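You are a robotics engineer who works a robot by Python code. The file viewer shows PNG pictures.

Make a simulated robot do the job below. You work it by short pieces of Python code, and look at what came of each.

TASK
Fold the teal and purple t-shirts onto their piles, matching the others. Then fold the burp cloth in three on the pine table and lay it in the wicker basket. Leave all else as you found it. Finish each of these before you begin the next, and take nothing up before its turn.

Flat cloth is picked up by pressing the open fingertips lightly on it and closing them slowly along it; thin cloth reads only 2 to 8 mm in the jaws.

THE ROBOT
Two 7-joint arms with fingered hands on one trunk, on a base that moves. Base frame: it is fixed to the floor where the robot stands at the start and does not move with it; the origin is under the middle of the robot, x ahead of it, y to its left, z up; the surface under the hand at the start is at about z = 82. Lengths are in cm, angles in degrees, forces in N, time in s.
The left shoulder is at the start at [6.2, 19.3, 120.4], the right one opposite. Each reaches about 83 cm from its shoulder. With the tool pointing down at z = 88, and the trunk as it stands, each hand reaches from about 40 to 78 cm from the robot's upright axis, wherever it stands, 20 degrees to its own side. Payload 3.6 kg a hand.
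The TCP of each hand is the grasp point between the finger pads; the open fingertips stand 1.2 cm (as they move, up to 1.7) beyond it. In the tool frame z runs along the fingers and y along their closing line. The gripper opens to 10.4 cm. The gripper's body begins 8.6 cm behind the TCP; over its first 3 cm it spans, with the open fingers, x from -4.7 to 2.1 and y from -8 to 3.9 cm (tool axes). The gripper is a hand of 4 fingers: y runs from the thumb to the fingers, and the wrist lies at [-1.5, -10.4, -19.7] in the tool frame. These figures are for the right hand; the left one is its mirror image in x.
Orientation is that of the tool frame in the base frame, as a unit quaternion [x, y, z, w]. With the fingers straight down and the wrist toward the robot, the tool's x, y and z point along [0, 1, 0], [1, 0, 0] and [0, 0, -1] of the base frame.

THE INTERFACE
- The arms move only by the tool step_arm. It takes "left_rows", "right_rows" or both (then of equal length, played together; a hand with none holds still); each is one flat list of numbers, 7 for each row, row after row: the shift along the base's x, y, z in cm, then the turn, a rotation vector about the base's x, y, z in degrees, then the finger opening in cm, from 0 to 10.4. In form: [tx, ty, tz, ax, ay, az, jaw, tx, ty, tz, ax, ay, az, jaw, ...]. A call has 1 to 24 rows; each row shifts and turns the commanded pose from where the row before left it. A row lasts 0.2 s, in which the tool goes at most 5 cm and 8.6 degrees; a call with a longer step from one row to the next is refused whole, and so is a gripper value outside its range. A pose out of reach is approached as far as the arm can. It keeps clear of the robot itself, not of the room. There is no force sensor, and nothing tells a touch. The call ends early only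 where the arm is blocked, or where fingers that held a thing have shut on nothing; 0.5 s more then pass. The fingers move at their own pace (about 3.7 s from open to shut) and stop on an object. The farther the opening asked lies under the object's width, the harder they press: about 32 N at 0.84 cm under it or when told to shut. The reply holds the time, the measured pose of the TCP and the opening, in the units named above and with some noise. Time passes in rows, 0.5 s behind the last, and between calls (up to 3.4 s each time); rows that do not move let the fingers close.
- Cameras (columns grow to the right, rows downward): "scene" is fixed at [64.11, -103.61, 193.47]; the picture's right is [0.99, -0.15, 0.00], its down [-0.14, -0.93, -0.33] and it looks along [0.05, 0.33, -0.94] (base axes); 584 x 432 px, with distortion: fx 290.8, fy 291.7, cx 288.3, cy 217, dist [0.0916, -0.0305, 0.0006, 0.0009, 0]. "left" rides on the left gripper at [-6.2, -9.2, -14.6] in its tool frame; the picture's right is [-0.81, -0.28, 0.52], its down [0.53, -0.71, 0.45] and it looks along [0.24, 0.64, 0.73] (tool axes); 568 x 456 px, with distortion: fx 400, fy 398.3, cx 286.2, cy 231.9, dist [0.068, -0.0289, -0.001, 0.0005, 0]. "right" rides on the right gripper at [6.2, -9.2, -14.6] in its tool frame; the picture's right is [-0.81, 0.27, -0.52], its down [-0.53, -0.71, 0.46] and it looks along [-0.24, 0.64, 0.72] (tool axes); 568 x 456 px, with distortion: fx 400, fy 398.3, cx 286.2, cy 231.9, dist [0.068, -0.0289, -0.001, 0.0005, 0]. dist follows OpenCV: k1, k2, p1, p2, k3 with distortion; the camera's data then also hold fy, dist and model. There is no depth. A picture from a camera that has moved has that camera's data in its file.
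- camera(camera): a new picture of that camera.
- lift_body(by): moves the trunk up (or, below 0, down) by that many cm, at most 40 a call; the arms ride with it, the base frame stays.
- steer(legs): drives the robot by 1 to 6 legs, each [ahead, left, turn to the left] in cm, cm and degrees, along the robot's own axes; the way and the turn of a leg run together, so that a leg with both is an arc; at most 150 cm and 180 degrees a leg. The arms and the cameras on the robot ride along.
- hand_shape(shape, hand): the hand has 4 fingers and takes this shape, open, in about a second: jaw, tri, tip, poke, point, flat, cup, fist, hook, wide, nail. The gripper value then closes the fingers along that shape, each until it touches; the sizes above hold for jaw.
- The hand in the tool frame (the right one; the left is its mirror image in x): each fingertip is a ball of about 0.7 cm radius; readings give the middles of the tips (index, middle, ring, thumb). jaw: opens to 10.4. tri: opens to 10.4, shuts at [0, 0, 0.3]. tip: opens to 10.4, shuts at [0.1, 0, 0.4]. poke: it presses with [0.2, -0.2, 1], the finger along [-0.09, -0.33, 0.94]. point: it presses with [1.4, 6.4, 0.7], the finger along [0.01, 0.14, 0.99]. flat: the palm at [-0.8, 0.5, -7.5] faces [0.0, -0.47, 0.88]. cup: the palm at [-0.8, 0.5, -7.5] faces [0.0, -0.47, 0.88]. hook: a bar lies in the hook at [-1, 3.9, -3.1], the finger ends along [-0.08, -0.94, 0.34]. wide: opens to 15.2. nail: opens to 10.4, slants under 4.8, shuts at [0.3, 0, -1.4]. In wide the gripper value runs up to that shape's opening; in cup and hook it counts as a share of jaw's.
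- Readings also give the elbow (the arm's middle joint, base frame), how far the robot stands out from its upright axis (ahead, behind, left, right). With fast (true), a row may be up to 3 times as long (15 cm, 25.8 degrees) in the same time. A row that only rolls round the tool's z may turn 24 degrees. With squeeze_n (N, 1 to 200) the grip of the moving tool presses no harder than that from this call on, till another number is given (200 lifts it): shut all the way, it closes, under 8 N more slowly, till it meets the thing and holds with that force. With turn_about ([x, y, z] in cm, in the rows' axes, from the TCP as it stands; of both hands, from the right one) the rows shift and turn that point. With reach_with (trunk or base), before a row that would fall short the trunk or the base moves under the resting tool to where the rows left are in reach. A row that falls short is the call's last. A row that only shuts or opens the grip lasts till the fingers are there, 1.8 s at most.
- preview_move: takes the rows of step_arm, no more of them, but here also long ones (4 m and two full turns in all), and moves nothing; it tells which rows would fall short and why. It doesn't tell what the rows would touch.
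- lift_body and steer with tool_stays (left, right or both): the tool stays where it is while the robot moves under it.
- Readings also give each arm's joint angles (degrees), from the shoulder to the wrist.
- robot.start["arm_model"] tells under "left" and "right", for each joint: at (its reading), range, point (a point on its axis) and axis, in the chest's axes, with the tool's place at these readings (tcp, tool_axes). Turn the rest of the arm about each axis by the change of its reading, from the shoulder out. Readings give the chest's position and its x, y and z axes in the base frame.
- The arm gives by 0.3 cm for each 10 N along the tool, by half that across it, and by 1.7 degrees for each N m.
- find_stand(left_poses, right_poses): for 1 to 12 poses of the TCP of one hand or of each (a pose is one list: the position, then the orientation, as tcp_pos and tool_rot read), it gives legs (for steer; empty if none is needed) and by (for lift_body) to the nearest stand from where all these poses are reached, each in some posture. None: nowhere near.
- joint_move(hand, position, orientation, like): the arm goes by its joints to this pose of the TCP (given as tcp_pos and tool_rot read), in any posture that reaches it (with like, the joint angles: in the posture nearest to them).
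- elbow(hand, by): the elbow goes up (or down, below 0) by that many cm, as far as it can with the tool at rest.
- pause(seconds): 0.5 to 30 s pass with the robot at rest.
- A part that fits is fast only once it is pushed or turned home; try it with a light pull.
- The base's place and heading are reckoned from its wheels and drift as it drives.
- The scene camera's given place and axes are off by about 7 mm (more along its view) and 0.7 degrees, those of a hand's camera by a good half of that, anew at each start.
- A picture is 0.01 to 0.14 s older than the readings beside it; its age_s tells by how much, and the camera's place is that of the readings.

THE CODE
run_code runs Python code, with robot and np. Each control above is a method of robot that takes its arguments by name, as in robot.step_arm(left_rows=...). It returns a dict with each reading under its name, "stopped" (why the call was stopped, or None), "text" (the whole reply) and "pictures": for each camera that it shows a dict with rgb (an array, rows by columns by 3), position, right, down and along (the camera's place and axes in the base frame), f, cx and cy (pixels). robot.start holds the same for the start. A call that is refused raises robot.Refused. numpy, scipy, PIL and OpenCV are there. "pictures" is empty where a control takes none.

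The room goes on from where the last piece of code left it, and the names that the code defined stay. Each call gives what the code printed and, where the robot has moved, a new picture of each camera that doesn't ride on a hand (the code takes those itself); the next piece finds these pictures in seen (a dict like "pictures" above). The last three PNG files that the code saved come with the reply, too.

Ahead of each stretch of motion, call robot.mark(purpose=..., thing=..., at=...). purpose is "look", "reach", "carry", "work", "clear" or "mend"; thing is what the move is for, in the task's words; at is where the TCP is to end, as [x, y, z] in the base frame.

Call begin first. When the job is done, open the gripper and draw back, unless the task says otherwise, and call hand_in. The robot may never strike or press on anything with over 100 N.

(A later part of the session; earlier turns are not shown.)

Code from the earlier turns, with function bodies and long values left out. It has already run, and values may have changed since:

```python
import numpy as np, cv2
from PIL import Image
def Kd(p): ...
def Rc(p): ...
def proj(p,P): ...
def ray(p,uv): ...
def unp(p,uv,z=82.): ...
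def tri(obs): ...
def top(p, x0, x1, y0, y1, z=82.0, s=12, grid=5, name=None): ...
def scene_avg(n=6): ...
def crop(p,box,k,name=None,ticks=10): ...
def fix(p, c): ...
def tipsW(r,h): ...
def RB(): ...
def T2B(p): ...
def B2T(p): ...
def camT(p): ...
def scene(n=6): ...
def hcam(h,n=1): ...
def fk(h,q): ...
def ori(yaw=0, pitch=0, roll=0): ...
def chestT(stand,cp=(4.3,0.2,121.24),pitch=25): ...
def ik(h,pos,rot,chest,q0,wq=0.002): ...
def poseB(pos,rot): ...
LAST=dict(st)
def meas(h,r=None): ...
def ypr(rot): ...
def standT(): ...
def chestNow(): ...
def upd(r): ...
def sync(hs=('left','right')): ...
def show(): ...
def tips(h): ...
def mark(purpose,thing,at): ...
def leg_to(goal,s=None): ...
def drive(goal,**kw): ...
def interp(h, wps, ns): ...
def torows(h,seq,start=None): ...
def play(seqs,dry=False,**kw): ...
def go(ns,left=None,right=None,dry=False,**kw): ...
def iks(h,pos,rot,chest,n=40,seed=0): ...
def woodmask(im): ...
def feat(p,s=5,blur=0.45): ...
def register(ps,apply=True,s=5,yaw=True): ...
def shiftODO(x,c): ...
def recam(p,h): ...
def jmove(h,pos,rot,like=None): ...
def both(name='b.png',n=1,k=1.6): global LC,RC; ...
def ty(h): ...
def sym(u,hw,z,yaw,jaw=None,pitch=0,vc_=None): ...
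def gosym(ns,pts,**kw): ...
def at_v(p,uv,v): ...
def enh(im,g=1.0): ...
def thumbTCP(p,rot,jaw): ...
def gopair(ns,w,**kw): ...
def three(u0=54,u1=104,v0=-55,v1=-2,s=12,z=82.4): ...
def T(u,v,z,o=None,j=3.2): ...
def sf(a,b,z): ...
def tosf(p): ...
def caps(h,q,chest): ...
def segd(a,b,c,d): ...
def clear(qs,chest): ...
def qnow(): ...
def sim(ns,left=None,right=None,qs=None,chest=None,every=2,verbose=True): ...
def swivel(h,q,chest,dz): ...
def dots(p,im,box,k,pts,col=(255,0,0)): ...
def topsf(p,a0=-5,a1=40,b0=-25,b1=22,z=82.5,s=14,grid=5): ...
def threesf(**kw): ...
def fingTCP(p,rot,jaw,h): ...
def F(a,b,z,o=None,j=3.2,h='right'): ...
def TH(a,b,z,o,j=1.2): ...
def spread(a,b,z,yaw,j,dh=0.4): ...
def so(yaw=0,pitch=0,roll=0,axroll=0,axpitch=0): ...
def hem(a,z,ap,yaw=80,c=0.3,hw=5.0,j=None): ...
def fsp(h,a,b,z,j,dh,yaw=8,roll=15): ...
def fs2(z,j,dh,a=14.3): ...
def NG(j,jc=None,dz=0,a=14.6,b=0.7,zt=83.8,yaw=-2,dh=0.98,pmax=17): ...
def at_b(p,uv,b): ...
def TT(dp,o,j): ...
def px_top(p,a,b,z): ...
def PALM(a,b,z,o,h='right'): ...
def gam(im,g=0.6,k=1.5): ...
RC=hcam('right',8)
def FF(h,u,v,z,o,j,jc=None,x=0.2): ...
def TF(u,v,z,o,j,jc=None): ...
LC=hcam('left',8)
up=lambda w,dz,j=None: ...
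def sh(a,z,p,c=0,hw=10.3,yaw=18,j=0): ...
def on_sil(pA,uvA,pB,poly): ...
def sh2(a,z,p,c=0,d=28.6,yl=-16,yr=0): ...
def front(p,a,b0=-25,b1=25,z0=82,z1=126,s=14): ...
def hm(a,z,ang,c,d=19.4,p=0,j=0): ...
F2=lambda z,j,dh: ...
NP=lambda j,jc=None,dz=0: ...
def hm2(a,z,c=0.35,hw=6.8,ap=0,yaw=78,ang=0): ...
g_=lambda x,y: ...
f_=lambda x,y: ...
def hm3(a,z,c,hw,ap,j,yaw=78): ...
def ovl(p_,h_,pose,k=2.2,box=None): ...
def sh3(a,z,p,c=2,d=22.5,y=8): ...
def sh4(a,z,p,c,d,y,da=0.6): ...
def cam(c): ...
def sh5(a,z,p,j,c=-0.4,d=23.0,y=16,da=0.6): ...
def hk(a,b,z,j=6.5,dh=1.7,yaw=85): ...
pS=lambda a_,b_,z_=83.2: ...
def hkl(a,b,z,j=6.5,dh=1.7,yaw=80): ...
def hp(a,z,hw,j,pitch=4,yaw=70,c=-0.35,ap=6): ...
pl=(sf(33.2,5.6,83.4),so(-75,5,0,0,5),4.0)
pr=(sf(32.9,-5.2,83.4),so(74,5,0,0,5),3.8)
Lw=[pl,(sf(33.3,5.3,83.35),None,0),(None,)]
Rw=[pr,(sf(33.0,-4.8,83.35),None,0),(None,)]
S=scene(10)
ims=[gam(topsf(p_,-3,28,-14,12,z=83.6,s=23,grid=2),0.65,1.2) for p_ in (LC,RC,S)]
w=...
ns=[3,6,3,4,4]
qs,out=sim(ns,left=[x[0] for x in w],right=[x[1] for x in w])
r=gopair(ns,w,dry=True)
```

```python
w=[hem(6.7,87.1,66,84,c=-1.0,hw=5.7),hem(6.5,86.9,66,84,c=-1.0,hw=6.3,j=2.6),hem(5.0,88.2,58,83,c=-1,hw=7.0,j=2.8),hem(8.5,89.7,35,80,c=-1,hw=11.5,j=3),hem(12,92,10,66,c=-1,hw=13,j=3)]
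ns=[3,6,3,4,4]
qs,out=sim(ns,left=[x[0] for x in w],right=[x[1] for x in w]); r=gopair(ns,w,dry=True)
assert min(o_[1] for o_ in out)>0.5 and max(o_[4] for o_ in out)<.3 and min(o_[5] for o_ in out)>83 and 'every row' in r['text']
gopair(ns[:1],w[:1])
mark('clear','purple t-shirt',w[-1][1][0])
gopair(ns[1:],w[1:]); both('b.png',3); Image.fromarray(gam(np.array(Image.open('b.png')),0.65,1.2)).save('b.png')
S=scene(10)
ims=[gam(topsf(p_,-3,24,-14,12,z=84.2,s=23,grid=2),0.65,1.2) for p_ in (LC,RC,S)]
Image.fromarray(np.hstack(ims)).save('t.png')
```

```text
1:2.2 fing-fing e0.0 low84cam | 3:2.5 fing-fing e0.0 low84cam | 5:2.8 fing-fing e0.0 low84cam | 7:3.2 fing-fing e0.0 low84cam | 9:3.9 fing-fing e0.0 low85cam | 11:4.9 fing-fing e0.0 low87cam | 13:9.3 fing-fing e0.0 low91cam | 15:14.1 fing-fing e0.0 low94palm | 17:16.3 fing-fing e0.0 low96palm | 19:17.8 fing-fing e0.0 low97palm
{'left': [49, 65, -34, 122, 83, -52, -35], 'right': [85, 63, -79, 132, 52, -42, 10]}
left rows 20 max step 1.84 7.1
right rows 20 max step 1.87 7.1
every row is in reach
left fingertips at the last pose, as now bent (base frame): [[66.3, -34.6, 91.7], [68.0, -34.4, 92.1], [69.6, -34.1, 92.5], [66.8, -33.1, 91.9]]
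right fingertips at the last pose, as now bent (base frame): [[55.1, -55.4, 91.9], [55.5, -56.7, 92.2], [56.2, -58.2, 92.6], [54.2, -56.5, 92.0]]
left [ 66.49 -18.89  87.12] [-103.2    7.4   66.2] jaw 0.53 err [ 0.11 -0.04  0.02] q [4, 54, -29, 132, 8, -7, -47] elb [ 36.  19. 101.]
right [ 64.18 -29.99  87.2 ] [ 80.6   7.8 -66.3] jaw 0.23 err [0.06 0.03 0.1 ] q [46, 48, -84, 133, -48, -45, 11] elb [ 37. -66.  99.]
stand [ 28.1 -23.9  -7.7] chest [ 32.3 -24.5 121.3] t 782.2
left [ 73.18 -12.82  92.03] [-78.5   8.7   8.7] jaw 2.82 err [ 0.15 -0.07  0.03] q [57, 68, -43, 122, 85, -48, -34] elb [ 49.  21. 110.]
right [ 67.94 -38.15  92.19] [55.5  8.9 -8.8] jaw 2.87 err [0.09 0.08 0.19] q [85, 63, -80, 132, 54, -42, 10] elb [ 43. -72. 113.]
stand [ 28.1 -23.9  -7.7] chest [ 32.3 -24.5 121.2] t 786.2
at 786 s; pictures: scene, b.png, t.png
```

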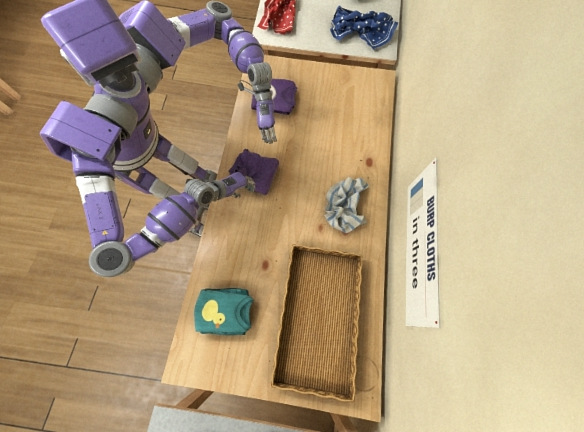

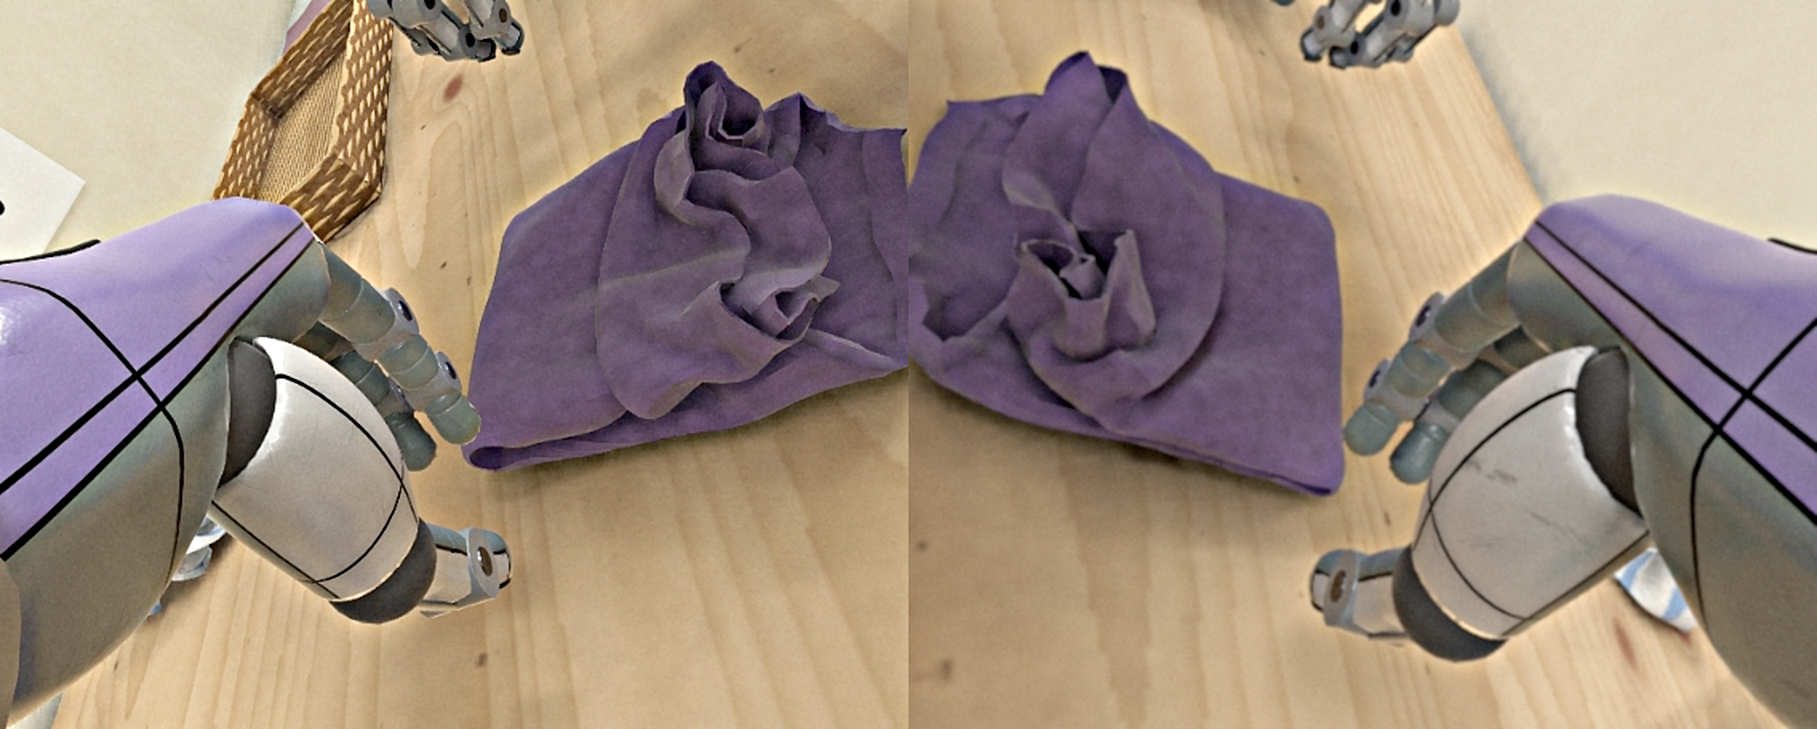

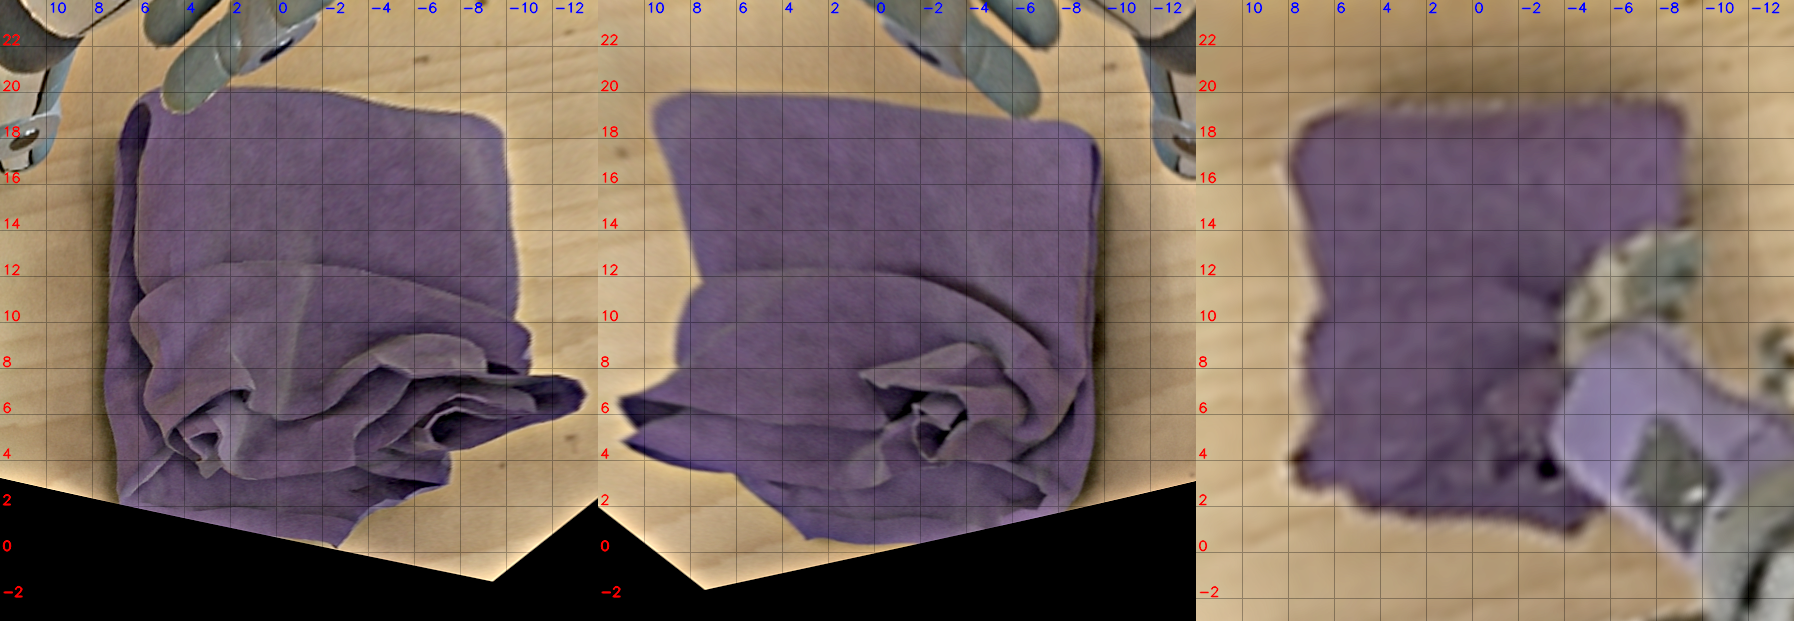

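```python
for nm,l_,r_ in [('R bunch top',(712,63),(1110,280)),('L bunch tip',(838,285),(1088,53)),('pleat L end',(640,418),(1215,172)),('pleat R end',(645,135),(1095,415)),('nose L',(470,440),(1320,205)),('nose R',(512,220),(1335,470))]:
    X,e=tri([(LC,g_(*l_)),(RC,f_(*r_))]); print(nm,tosf(X),round(X[2],1),e)
def sweepscore(a,b,zs=np.arange(82.5,89,0.1),r=1.2):
    out=[]
    for z in zs:
        i1=topsf(LC,a-r,a+r,b-r,b+r,z=z,s=14,grid=0).astype('f4').sum(2); i2=topsf(RC,a-r,a+r,b-r,b+r,z=z,s=14,grid=0).astype('f4').sum(2)
        i1=cv2.GaussianBlur(i1,(0,0),1.2); i2=cv2.GaussianBlur(i2,(0,0),1.2); i1-=i1.mean(); i2-=i2.mean()
        out.append((i1*i2).sum()/np.sqrt((i1*i1).sum()*(i2*i2).sum()+1e-9))
    k=int(np.argmax(out)); return round(zs[k],1),round(float(out[k]),2)
for a_ in(16,14,11.5,9.5): print(a_,[sweepscore(a_,b_,r=1.6) for b_ in(4,1,-2,-5)])
```

```text
R bunch top [ 5.3 -6.4] 88.3 [array([-6.2,  1.9]), array([-8. , -1.5])]
L bunch tip [3.4 5.5] 87.4 [array([-16.7,   3.5]), array([-11.2,  -5.1])]
pleat L end [10.9  6.4] 84.7 [array([-8.3, -0.1]), array([-6.3, -0.8])]
pleat R end [ 8.2 -8.8] 84.9 [array([15.7, -4.2]), array([22.8,  0.5])]
nose L [17.2  6.6] 86.4 [array([2.5, 0.3]), array([ 1.9, -0.2])]
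nose R [17.8 -8.7] 84.7 [array([1.2, 0.1]), array([ 1.5, -0.2])]
16 [(np.float64(86.9), 0.65), (np.float64(87.7), 0.93), (np.float64(86.6), 0.86), (np.float64(86.3), 0.93)]
14 [(np.float64(83.9), 0.65), (np.float64(87.7), 0.69), (np.float64(88.4), 0.81), (np.float64(87.1), 0.65)]
11.5 [(np.float64(86.7), 0.53), (np.float64(87.5), 0.79), (np.float64(85.6), 0.57), (np.float64(85.9), 0.86)]
9.5 [(np.float64(86.7), 0.29), (np.float64(87.8), 0.65), (np.float64(85.1), 0.76), (np.float64(86.0), 0.28)]
at 786 s; pictures: none, as the robot has not moved
```

```python
mark('reach','purple t-shirt',sf(9,4,86))
st=standT(); print(st)
goal=np.r_[sf(-38.0,-1.0,0)[:2],-11.5]; print(goal,tosf(st))
drive(goal); both('b.png',3); register([LC,RC],apply=True); sync(); both('b.png',3); S=scene(8); show()
ims=[gam(topsf(p_,-3,24,-14,12,z=85,s=23,grid=2),0.65,1.2) for p_ in (LC,RC,S)]
Image.fromarray(np.hstack(ims)).save('t.png')
```

```text
[ 28.1419791  -23.87002705  -7.71563459]
[ 21.4465461  -15.52121485 -11.5       ] [-29.8  -7.8]
left [67.06 -7.5  92.01] [-82.3   8.7   8.9] jaw 2.82 err [0. 0. 0.] q [57, 68, -43, 122, 85, -48, -34] elb [ 46.  28. 110.]
right [ 60.13 -32.5   92.13] [51.7  8.9 -9. ] jaw 2.87 err [0. 0. 0.] q [85, 63, -80, 132, 54, -42, 10] elb [ 33. -64. 113.]
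stand [ 21.1 -15.5 -11.4] chest [ 25.5 -16.3 121.2] t 787.8
reg [ 0.1   0.72 -0.34] ncc 0.33 n 21213 c [ 77. -21.]
left [67.23 -6.73 92.01] [-82.6   8.7   8.9] jaw 2.82 err [0. 0. 0.] q [57, 68, -43, 122, 85, -48, -34] elb [ 46.  29. 110.]
right [ 60.16 -31.68  92.13] [51.3  8.9 -9. ] jaw 2.87 err [0. 0. 0.] q [85, 63, -80, 132, 54, -42, 10] elb [ 32. -64. 113.]
stand [ 21.2 -14.4 -11.8] chest [ 25.6 -15.3 121.2] t 787.8
at 788 s; pictures: scene, b.png, t.png
```

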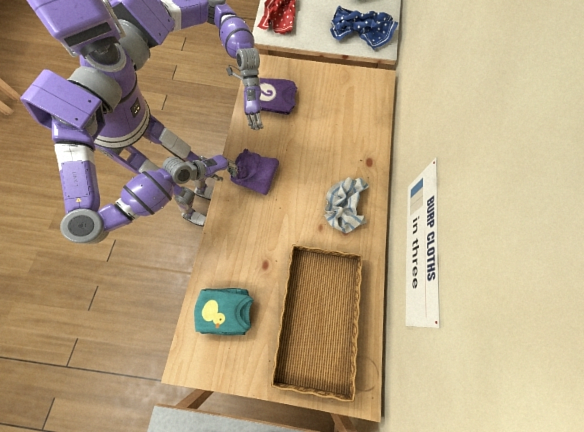

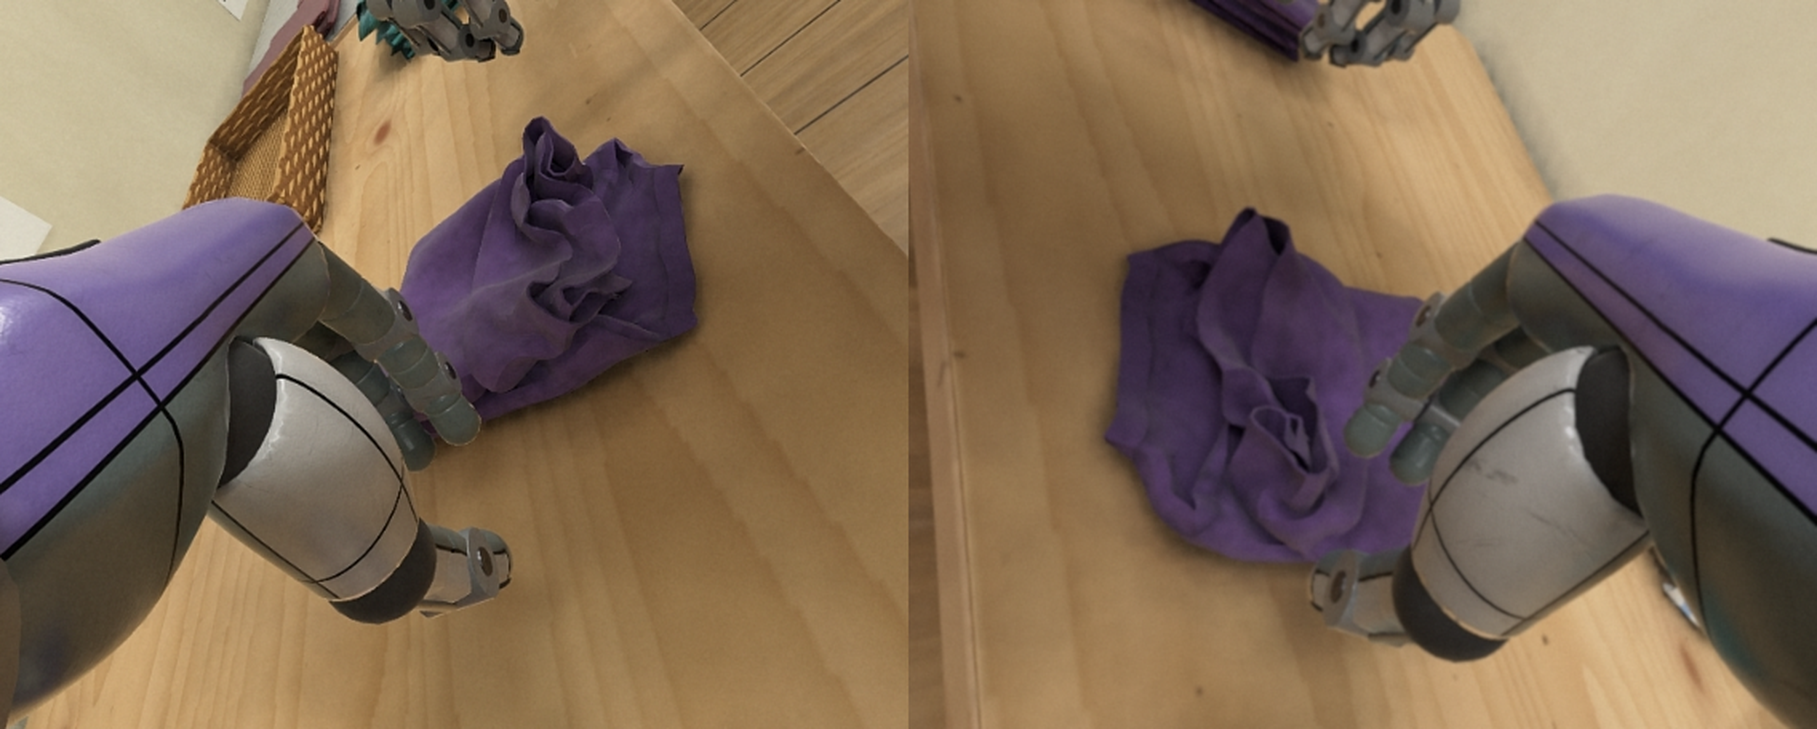

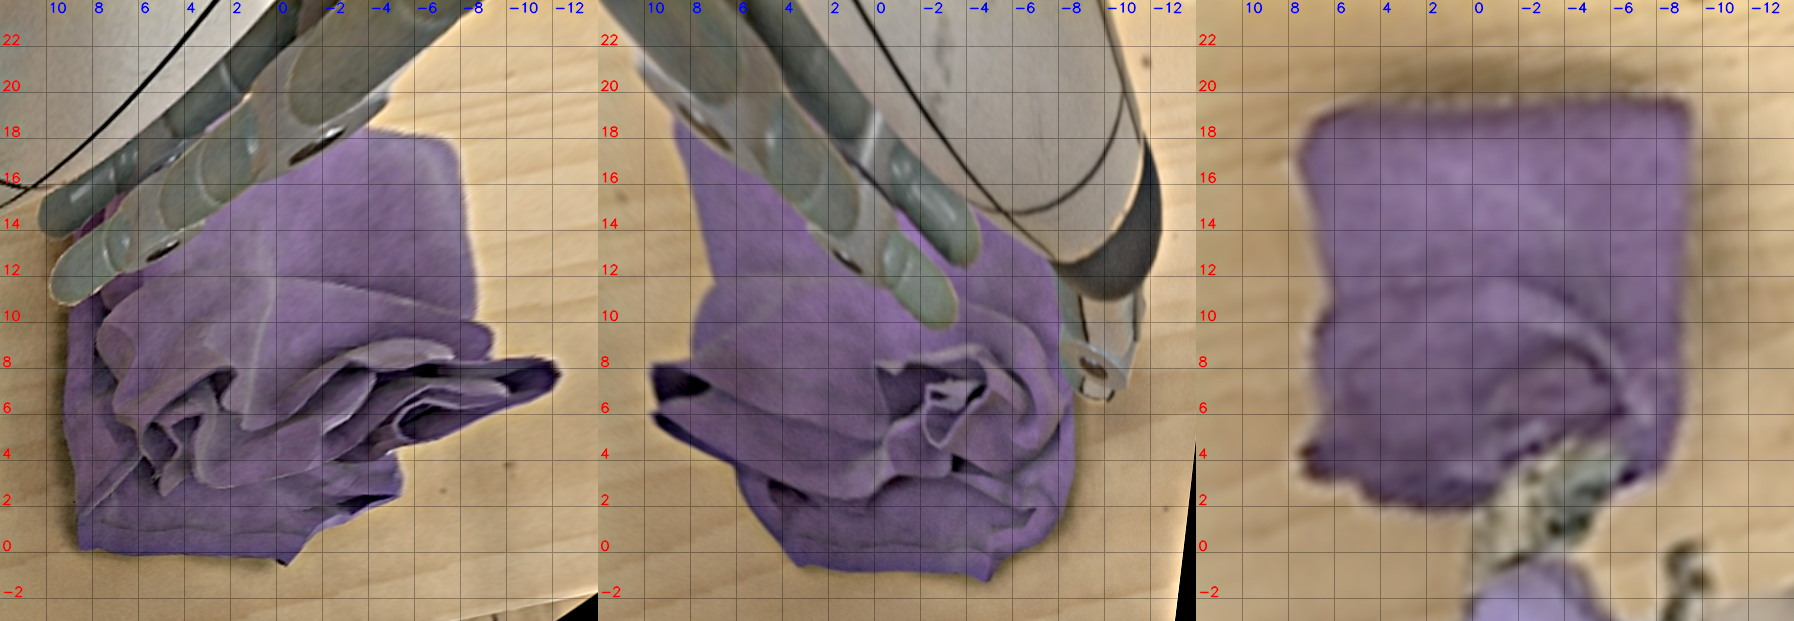

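```python
for nm,l_,r_ in [('neck R',(683,165),(1105,440)),('neck L',(696,325),(1130,256)),('R bunch',(541,118),(1290,440)),('L bunch',(630,284),(1250,208))]:
    X,e=tri([(LC,g_(*l_)),(RC,f_(*r_))]); print(nm,tosf(X),round(X[2],1),e)
def sweep(h_,a,b,z,yaw=14,dh=1.2,j=5.0): return fsp(h_,a,b,z,j,dh,yaw=yaw,roll=0)
for aP,bP,yP,pP in((16.3,-2.5,90,10),(16.3,-3.5,90,20),(16.5,-2,100,15)):
    pin=(sf(aP,bP,84.6),so(yP,pP),0.6)
    Rw=[(sf(12,-9,92),so(80,10),1.2),up(pin,4),pin,(None,),(None,),(None,)]
    Lw=[(sf(8,9,92),so(-75,4),1.5),(sf(9.5,4.4,89.5),so(-78,2),1.0),(sf(9.5,4.4,86.4),so(-78,2),1.0),(sf(5,4.2,85.4),so(-78,2),1.0),(sf(-2,3.6,84.6),so(-78,2),1.0),(sf(-2.5,4,88),so(-78,2),1.0)]
    qs,out=sim([4,4,3,4,5,3],Lw,Rw,every=2)
```

```text
neck R [ 0.  -3.6] 82.5 [array([ 2.2, -0.5]), array([3.1, 0.2])]
neck L [1.  6.2] 82.1 [array([ 2.4, -0.3]), array([2.2, 0.3])]
R bunch [ 4.4 -5.3] 88.1 [array([4.7, 0. ]), array([ 6.7, -0.6])]
L bunch [2.8 6.3] 87.0 [array([-17.8,  -0. ]), array([-15.9,  -1.7])]
0:15.7 fing-fing e0.0 low97palm | 2:11.6 fing-fing e0.0 low97palm | 4:7.4 fing-fing e0.0 low97palm | 6:2.4 fing-fing e0.0 low95palm | 8:1.8 fing-fing e0.0 low92palm | 10:1.8 fing-fing e0.0 low90palm | 12:3.2 fing-fing e0.0 low90palm | 14:5.8 fing-fing e0.0 low90palm | 16:8.9 fing-fing e0.0 low90palm | 18:11.8 fing-fing e0.0 low90palm | 20:12.8 fing-fing e0.0 low90palm | 22:13.1 fing-fing e0.0 low90palm
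{'left': [62, 48, -57, 128, 65, -63, -12], 'right': [85, 27, -71, 66, 107, -59, -68]}
0:15.7 fing-fing e0.0 low97palm | 2:11.6 fing-fing e0.0 low97palm | 4:7.7 fing-fing e0.0 low97palm | 6:3.1 fing-fing e0.0 low94palm | 8:2.5 fing-fing e0.0 low92palm | 10:2.5 fing-fing e0.0 low89palm | 12:3.8 fing-fing e0.0 low89palm | 14:6.3 fing-fing e0.0 low89palm | 16:9.2 fing-fing e0.0 low89palm | 18:12.1 fing-fing e0.0 low89palm | 20:13.0 fing-fing e0.0 low89palm | 22:13.5 fing-fing e0.0 low89palm
{'left': [62, 48, -57, 128, 65, -63, -12], 'right': [80, 28, -64, 63, 116, -61, -80]}
0:15.8 fing-fing e0.0 low97palm | 2:11.6 fing-fing e0.0 low97palm | 4:7.4 fing-fing e0.0 low97palm | 6:2.1 fing-fing e0.0 low95palm | 8:1.5 fing-fing e0.0 low92palm | 10:1.5 fing-fing e0.0 low89palm | 12:2.9 fing-fing e0.0 low89palm | 14:5.6 fing-fing e0.0 low89palm | 16:8.7 fing-fing e0.0 low89palm | 18:11.7 fing-fing e0.0 low89palm | 20:12.6 fing-fing e0.0 low89palm | 22:13.1 fing-fing e0.0 low89palm
{'left': [62, 48, -57, 128, 65, -63, -12], 'right': [85, 20, -68, 52, 114, -71, -85]}
at 788 s; pictures: none, as the robot has not moved
```

```python
shiftODO(np.array([-0.14,-0.7,0.0]),np.array([70.,-23.])); sync()
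pin=(sf(16.2,-2.8,84.6),so(88,10),0.6)
Rw=[(sf(12,-9,92),so(80,10),1.2),up(pin,4),pin,(None,),(None,),(None,)]
oL=so(-78,2)
Lw=[(sf(8,9,92),so(-75,4),1.5),(sf(9.0,4.3,89.5),oL,0.8),(sf(9.0,4.2,86.3),oL,0.8),(sf(4.5,4.1,85.4),oL,0.8),(sf(-2.2,3.6,84.6),oL,0.8),(sf(-1.5,8,89),oL,0.8)]
ns=[4,4,3,4,6,4]
qs,out=sim(ns,Lw,Rw,every=3)
assert min(o_[1] for o_ in out)>0.5 and max(o_[4] for o_ in out)<.3
mark('work','purple t-shirt',Lw[-2][0])
go(ns,Lw,Rw); both('b.png',3); Image.fromarray(gam(np.array(Image.open('b.png')),0.65,1.2)).save('b.png')
S=scene(8)
ims=[gam(topsf(p_,-5,24,-14,12,z=84.5,s=23,grid=2),0.65,1.2) for p_ in (LC,RC,S)]
Image.fromarray(np.hstack(ims)).save('t.png')
```

```text
0:15.6 fing-fing e0.0 low97palm | 3:9.8 fing-fing e0.0 low97palm | 6:2.9 fing-fing e0.0 low95palm | 9:2.2 fing-fing e0.0 low90palm | 12:3.7 fing-fing e0.0 low90palm | 15:7.5 fing-fing e0.0 low90palm | 18:11.4 fing-fing e0.0 low90palm | 21:12.9 fing-fing e0.0 low90palm | 24:13.4 fing-fing e0.0 low90palm
{'left': [62, 56, -53, 127, 75, -61, -20], 'right': [84, 27, -70, 69, 105, -58, -65]}
left [ 59.02 -14.04  89.06] [-89.7   2.   -0.1] jaw 0.72 err [ 0.01 -0.06  0.06] q [62, 56, -53, 127, 75, -61, -20] elb [ 49.  24. 106.]
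right [ 74.18 -28.06  84.6 ] [76.5 10.   0.2] jaw 0.52 err [-0.02  0.03  0.  ] q [87, 28, -76, 68, 110, -55, -66] elb [ 46. -52. 108.]
stand [ 21.1 -15.1 -11.8] chest [ 25.5 -16.1 121.3] t 794.7
at 795 s; pictures: scene, b.png, t.png
```

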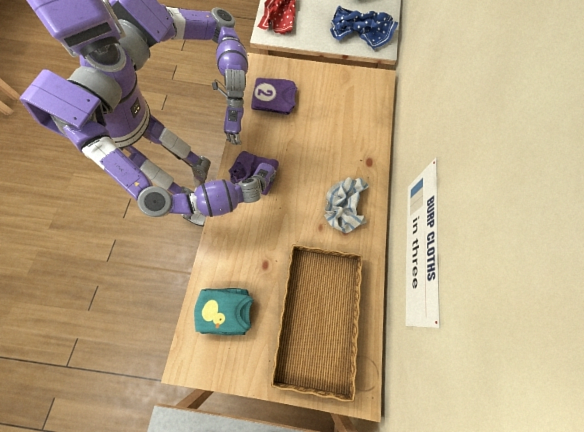

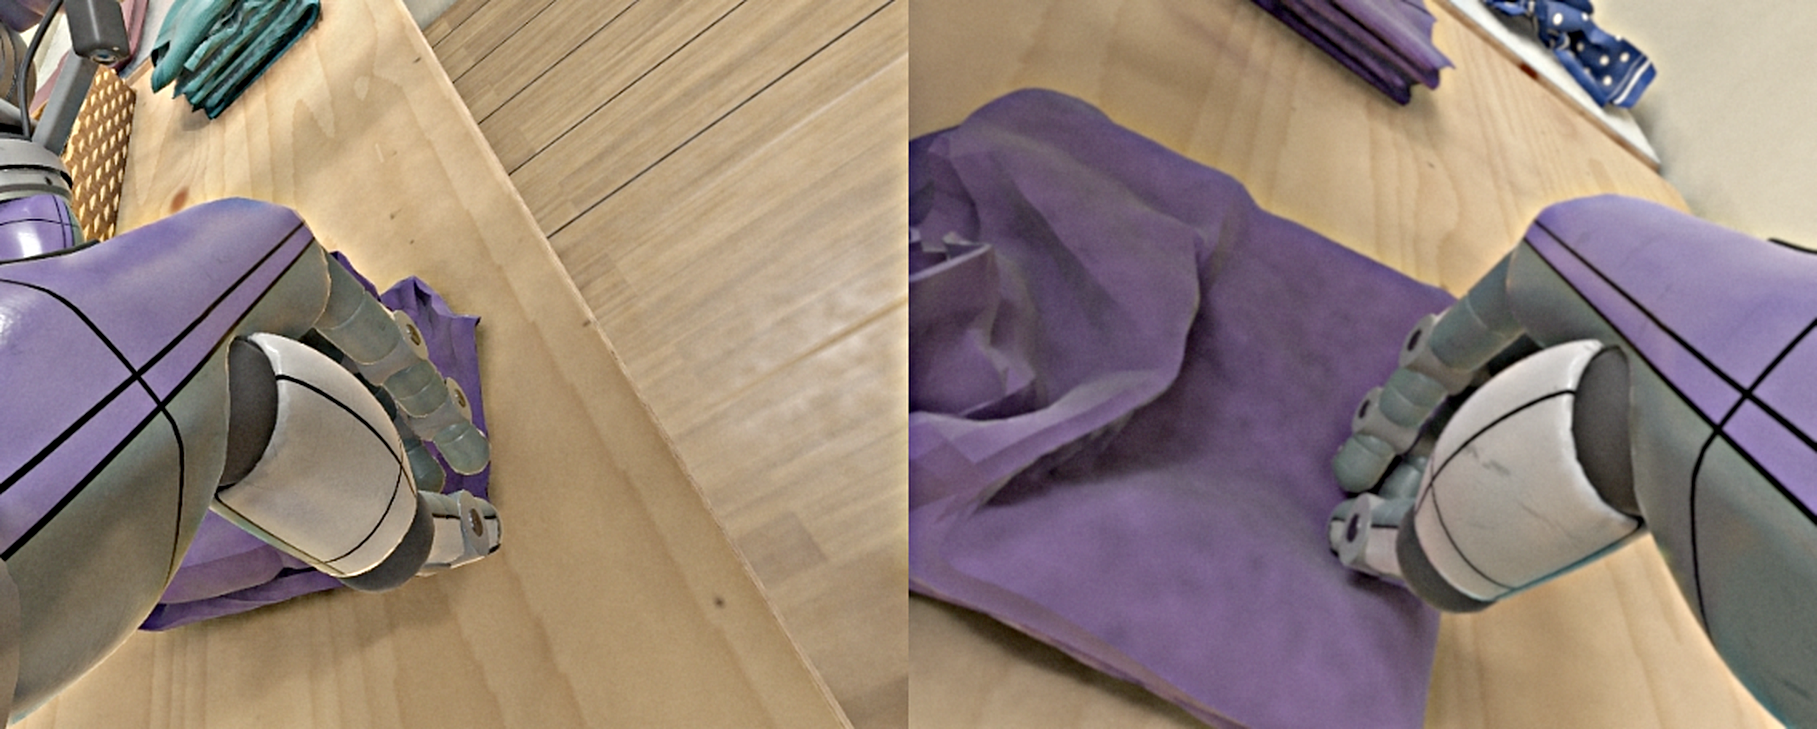

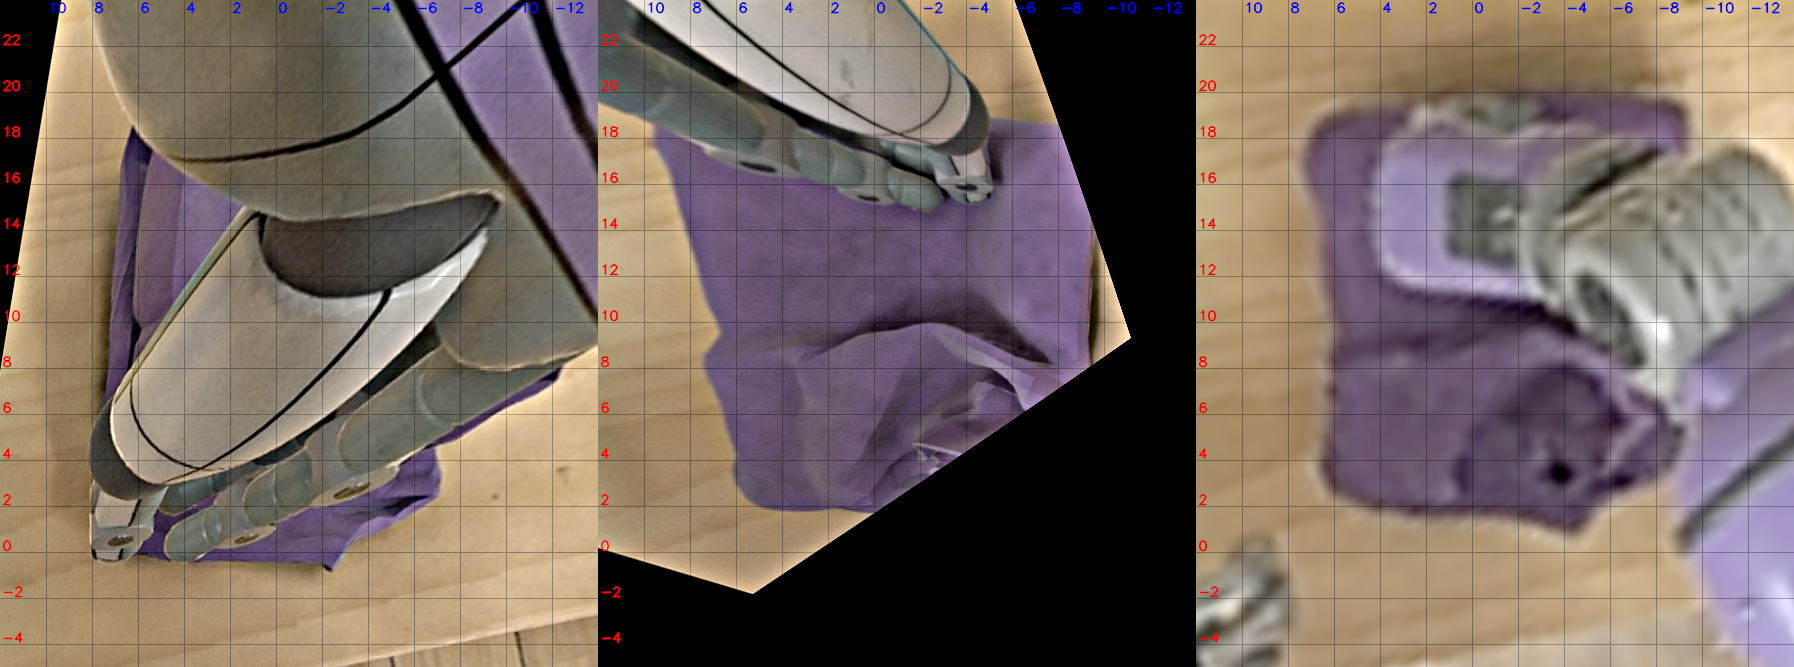

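```python
pinL=(sf(16.2,0.6,84.55),so(-88,10),0.6); oR=so(78,2)
Rw=[(pin[0]+[0,-1,3.5],pin[1],0.8),(sf(9.8,-6.0,90.3),oR,0.8),(sf(9.3,-5.4,88.5),oR,0.8),(sf(9.2,-5.3,86.3),oR,0.8),(sf(4.5,-5.2,85.35),oR,0.8),(sf(-2.2,-4.8,84.55),oR,0.8),(sf(3,-11,90),so(62,2),2.5)]
Lw=[(sf(4,8.5,91),so(-80,4),0.6),(sf(15.5,4,90),so(-88,9),0.6),up(pinL,2.5),pinL,(None,),(None,),(None,)]
ns=[3,5,3,3,4,6,5]
qs,out=sim(ns,Lw,Rw,every=2)
assert min(o_[1] for o_ in out)>0.5 and max(o_[4] for o_ in out)<.3
mark('work','purple t-shirt',Rw[-2][0])
go(ns,Lw,Rw); both('b.png',3); Image.fromarray(gam(np.array(Image.open('b.png')),0.65,1.2)).save('b.png')
S=scene(8)
ims=[gam(topsf(p_,-5,24,-14,12,z=84.5,s=23,grid=2),0.65,1.2) for p_ in (LC,RC,S)]
Image.fromarray(np.hstack(ims)).save('t.png')
```

```text
0:12.2 fing-fing e0.0 low91palm | 2:9.6 fing-fing e0.0 low93palm | 4:4.5 fing-fing e0.0 low95palm | 6:2.8 fing-fing e0.0 low96palm | 8:2.2 fing-fing e0.0 low94palm | 10:1.5 fing-fing e0.0 low92palm | 12:1.6 fing-fing e0.0 low90palm | 14:2.1 fing-fing e0.0 low90palm | 16:4.7 fing-fing e0.0 low90palm | 18:7.3 fing-fing e0.0 low90palm | 20:10.1 fing-fing e0.0 low90palm | 22:12.2 fing-fing e0.0 low90palm | 24:12.3 fing-fing e0.0 low90palm | 26:11.1 fing-fing e0.0 low90palm | 28:9.8 fing-fing e0.0 low90palm
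{'left': [75, 23, -53, 70, 91, -66, -62], 'right': [88, 60, -81, 124, 70, -46, 1]}
left [ 74.88 -24.82  84.6 ] [-99.7   9.9  -0.3] jaw 0.51 err [ 0.   -0.06  0.05] q [76, 23, -54, 69, 91, -66, -62] elb [ 57.   7. 103.]
right [ 59.64 -33.52  90.04] [50.6  2.3  0.2] jaw 2.24 err [ 0.01 -0.03  0.04] q [92, 61, -86, 124, 71, -44, 2] elb [ 34. -64. 114.]
stand [ 21.1 -15.1 -11.8] chest [ 25.5 -16.1 121.2] t 801.5
at 802 s; pictures: scene, b.png, t.png
```

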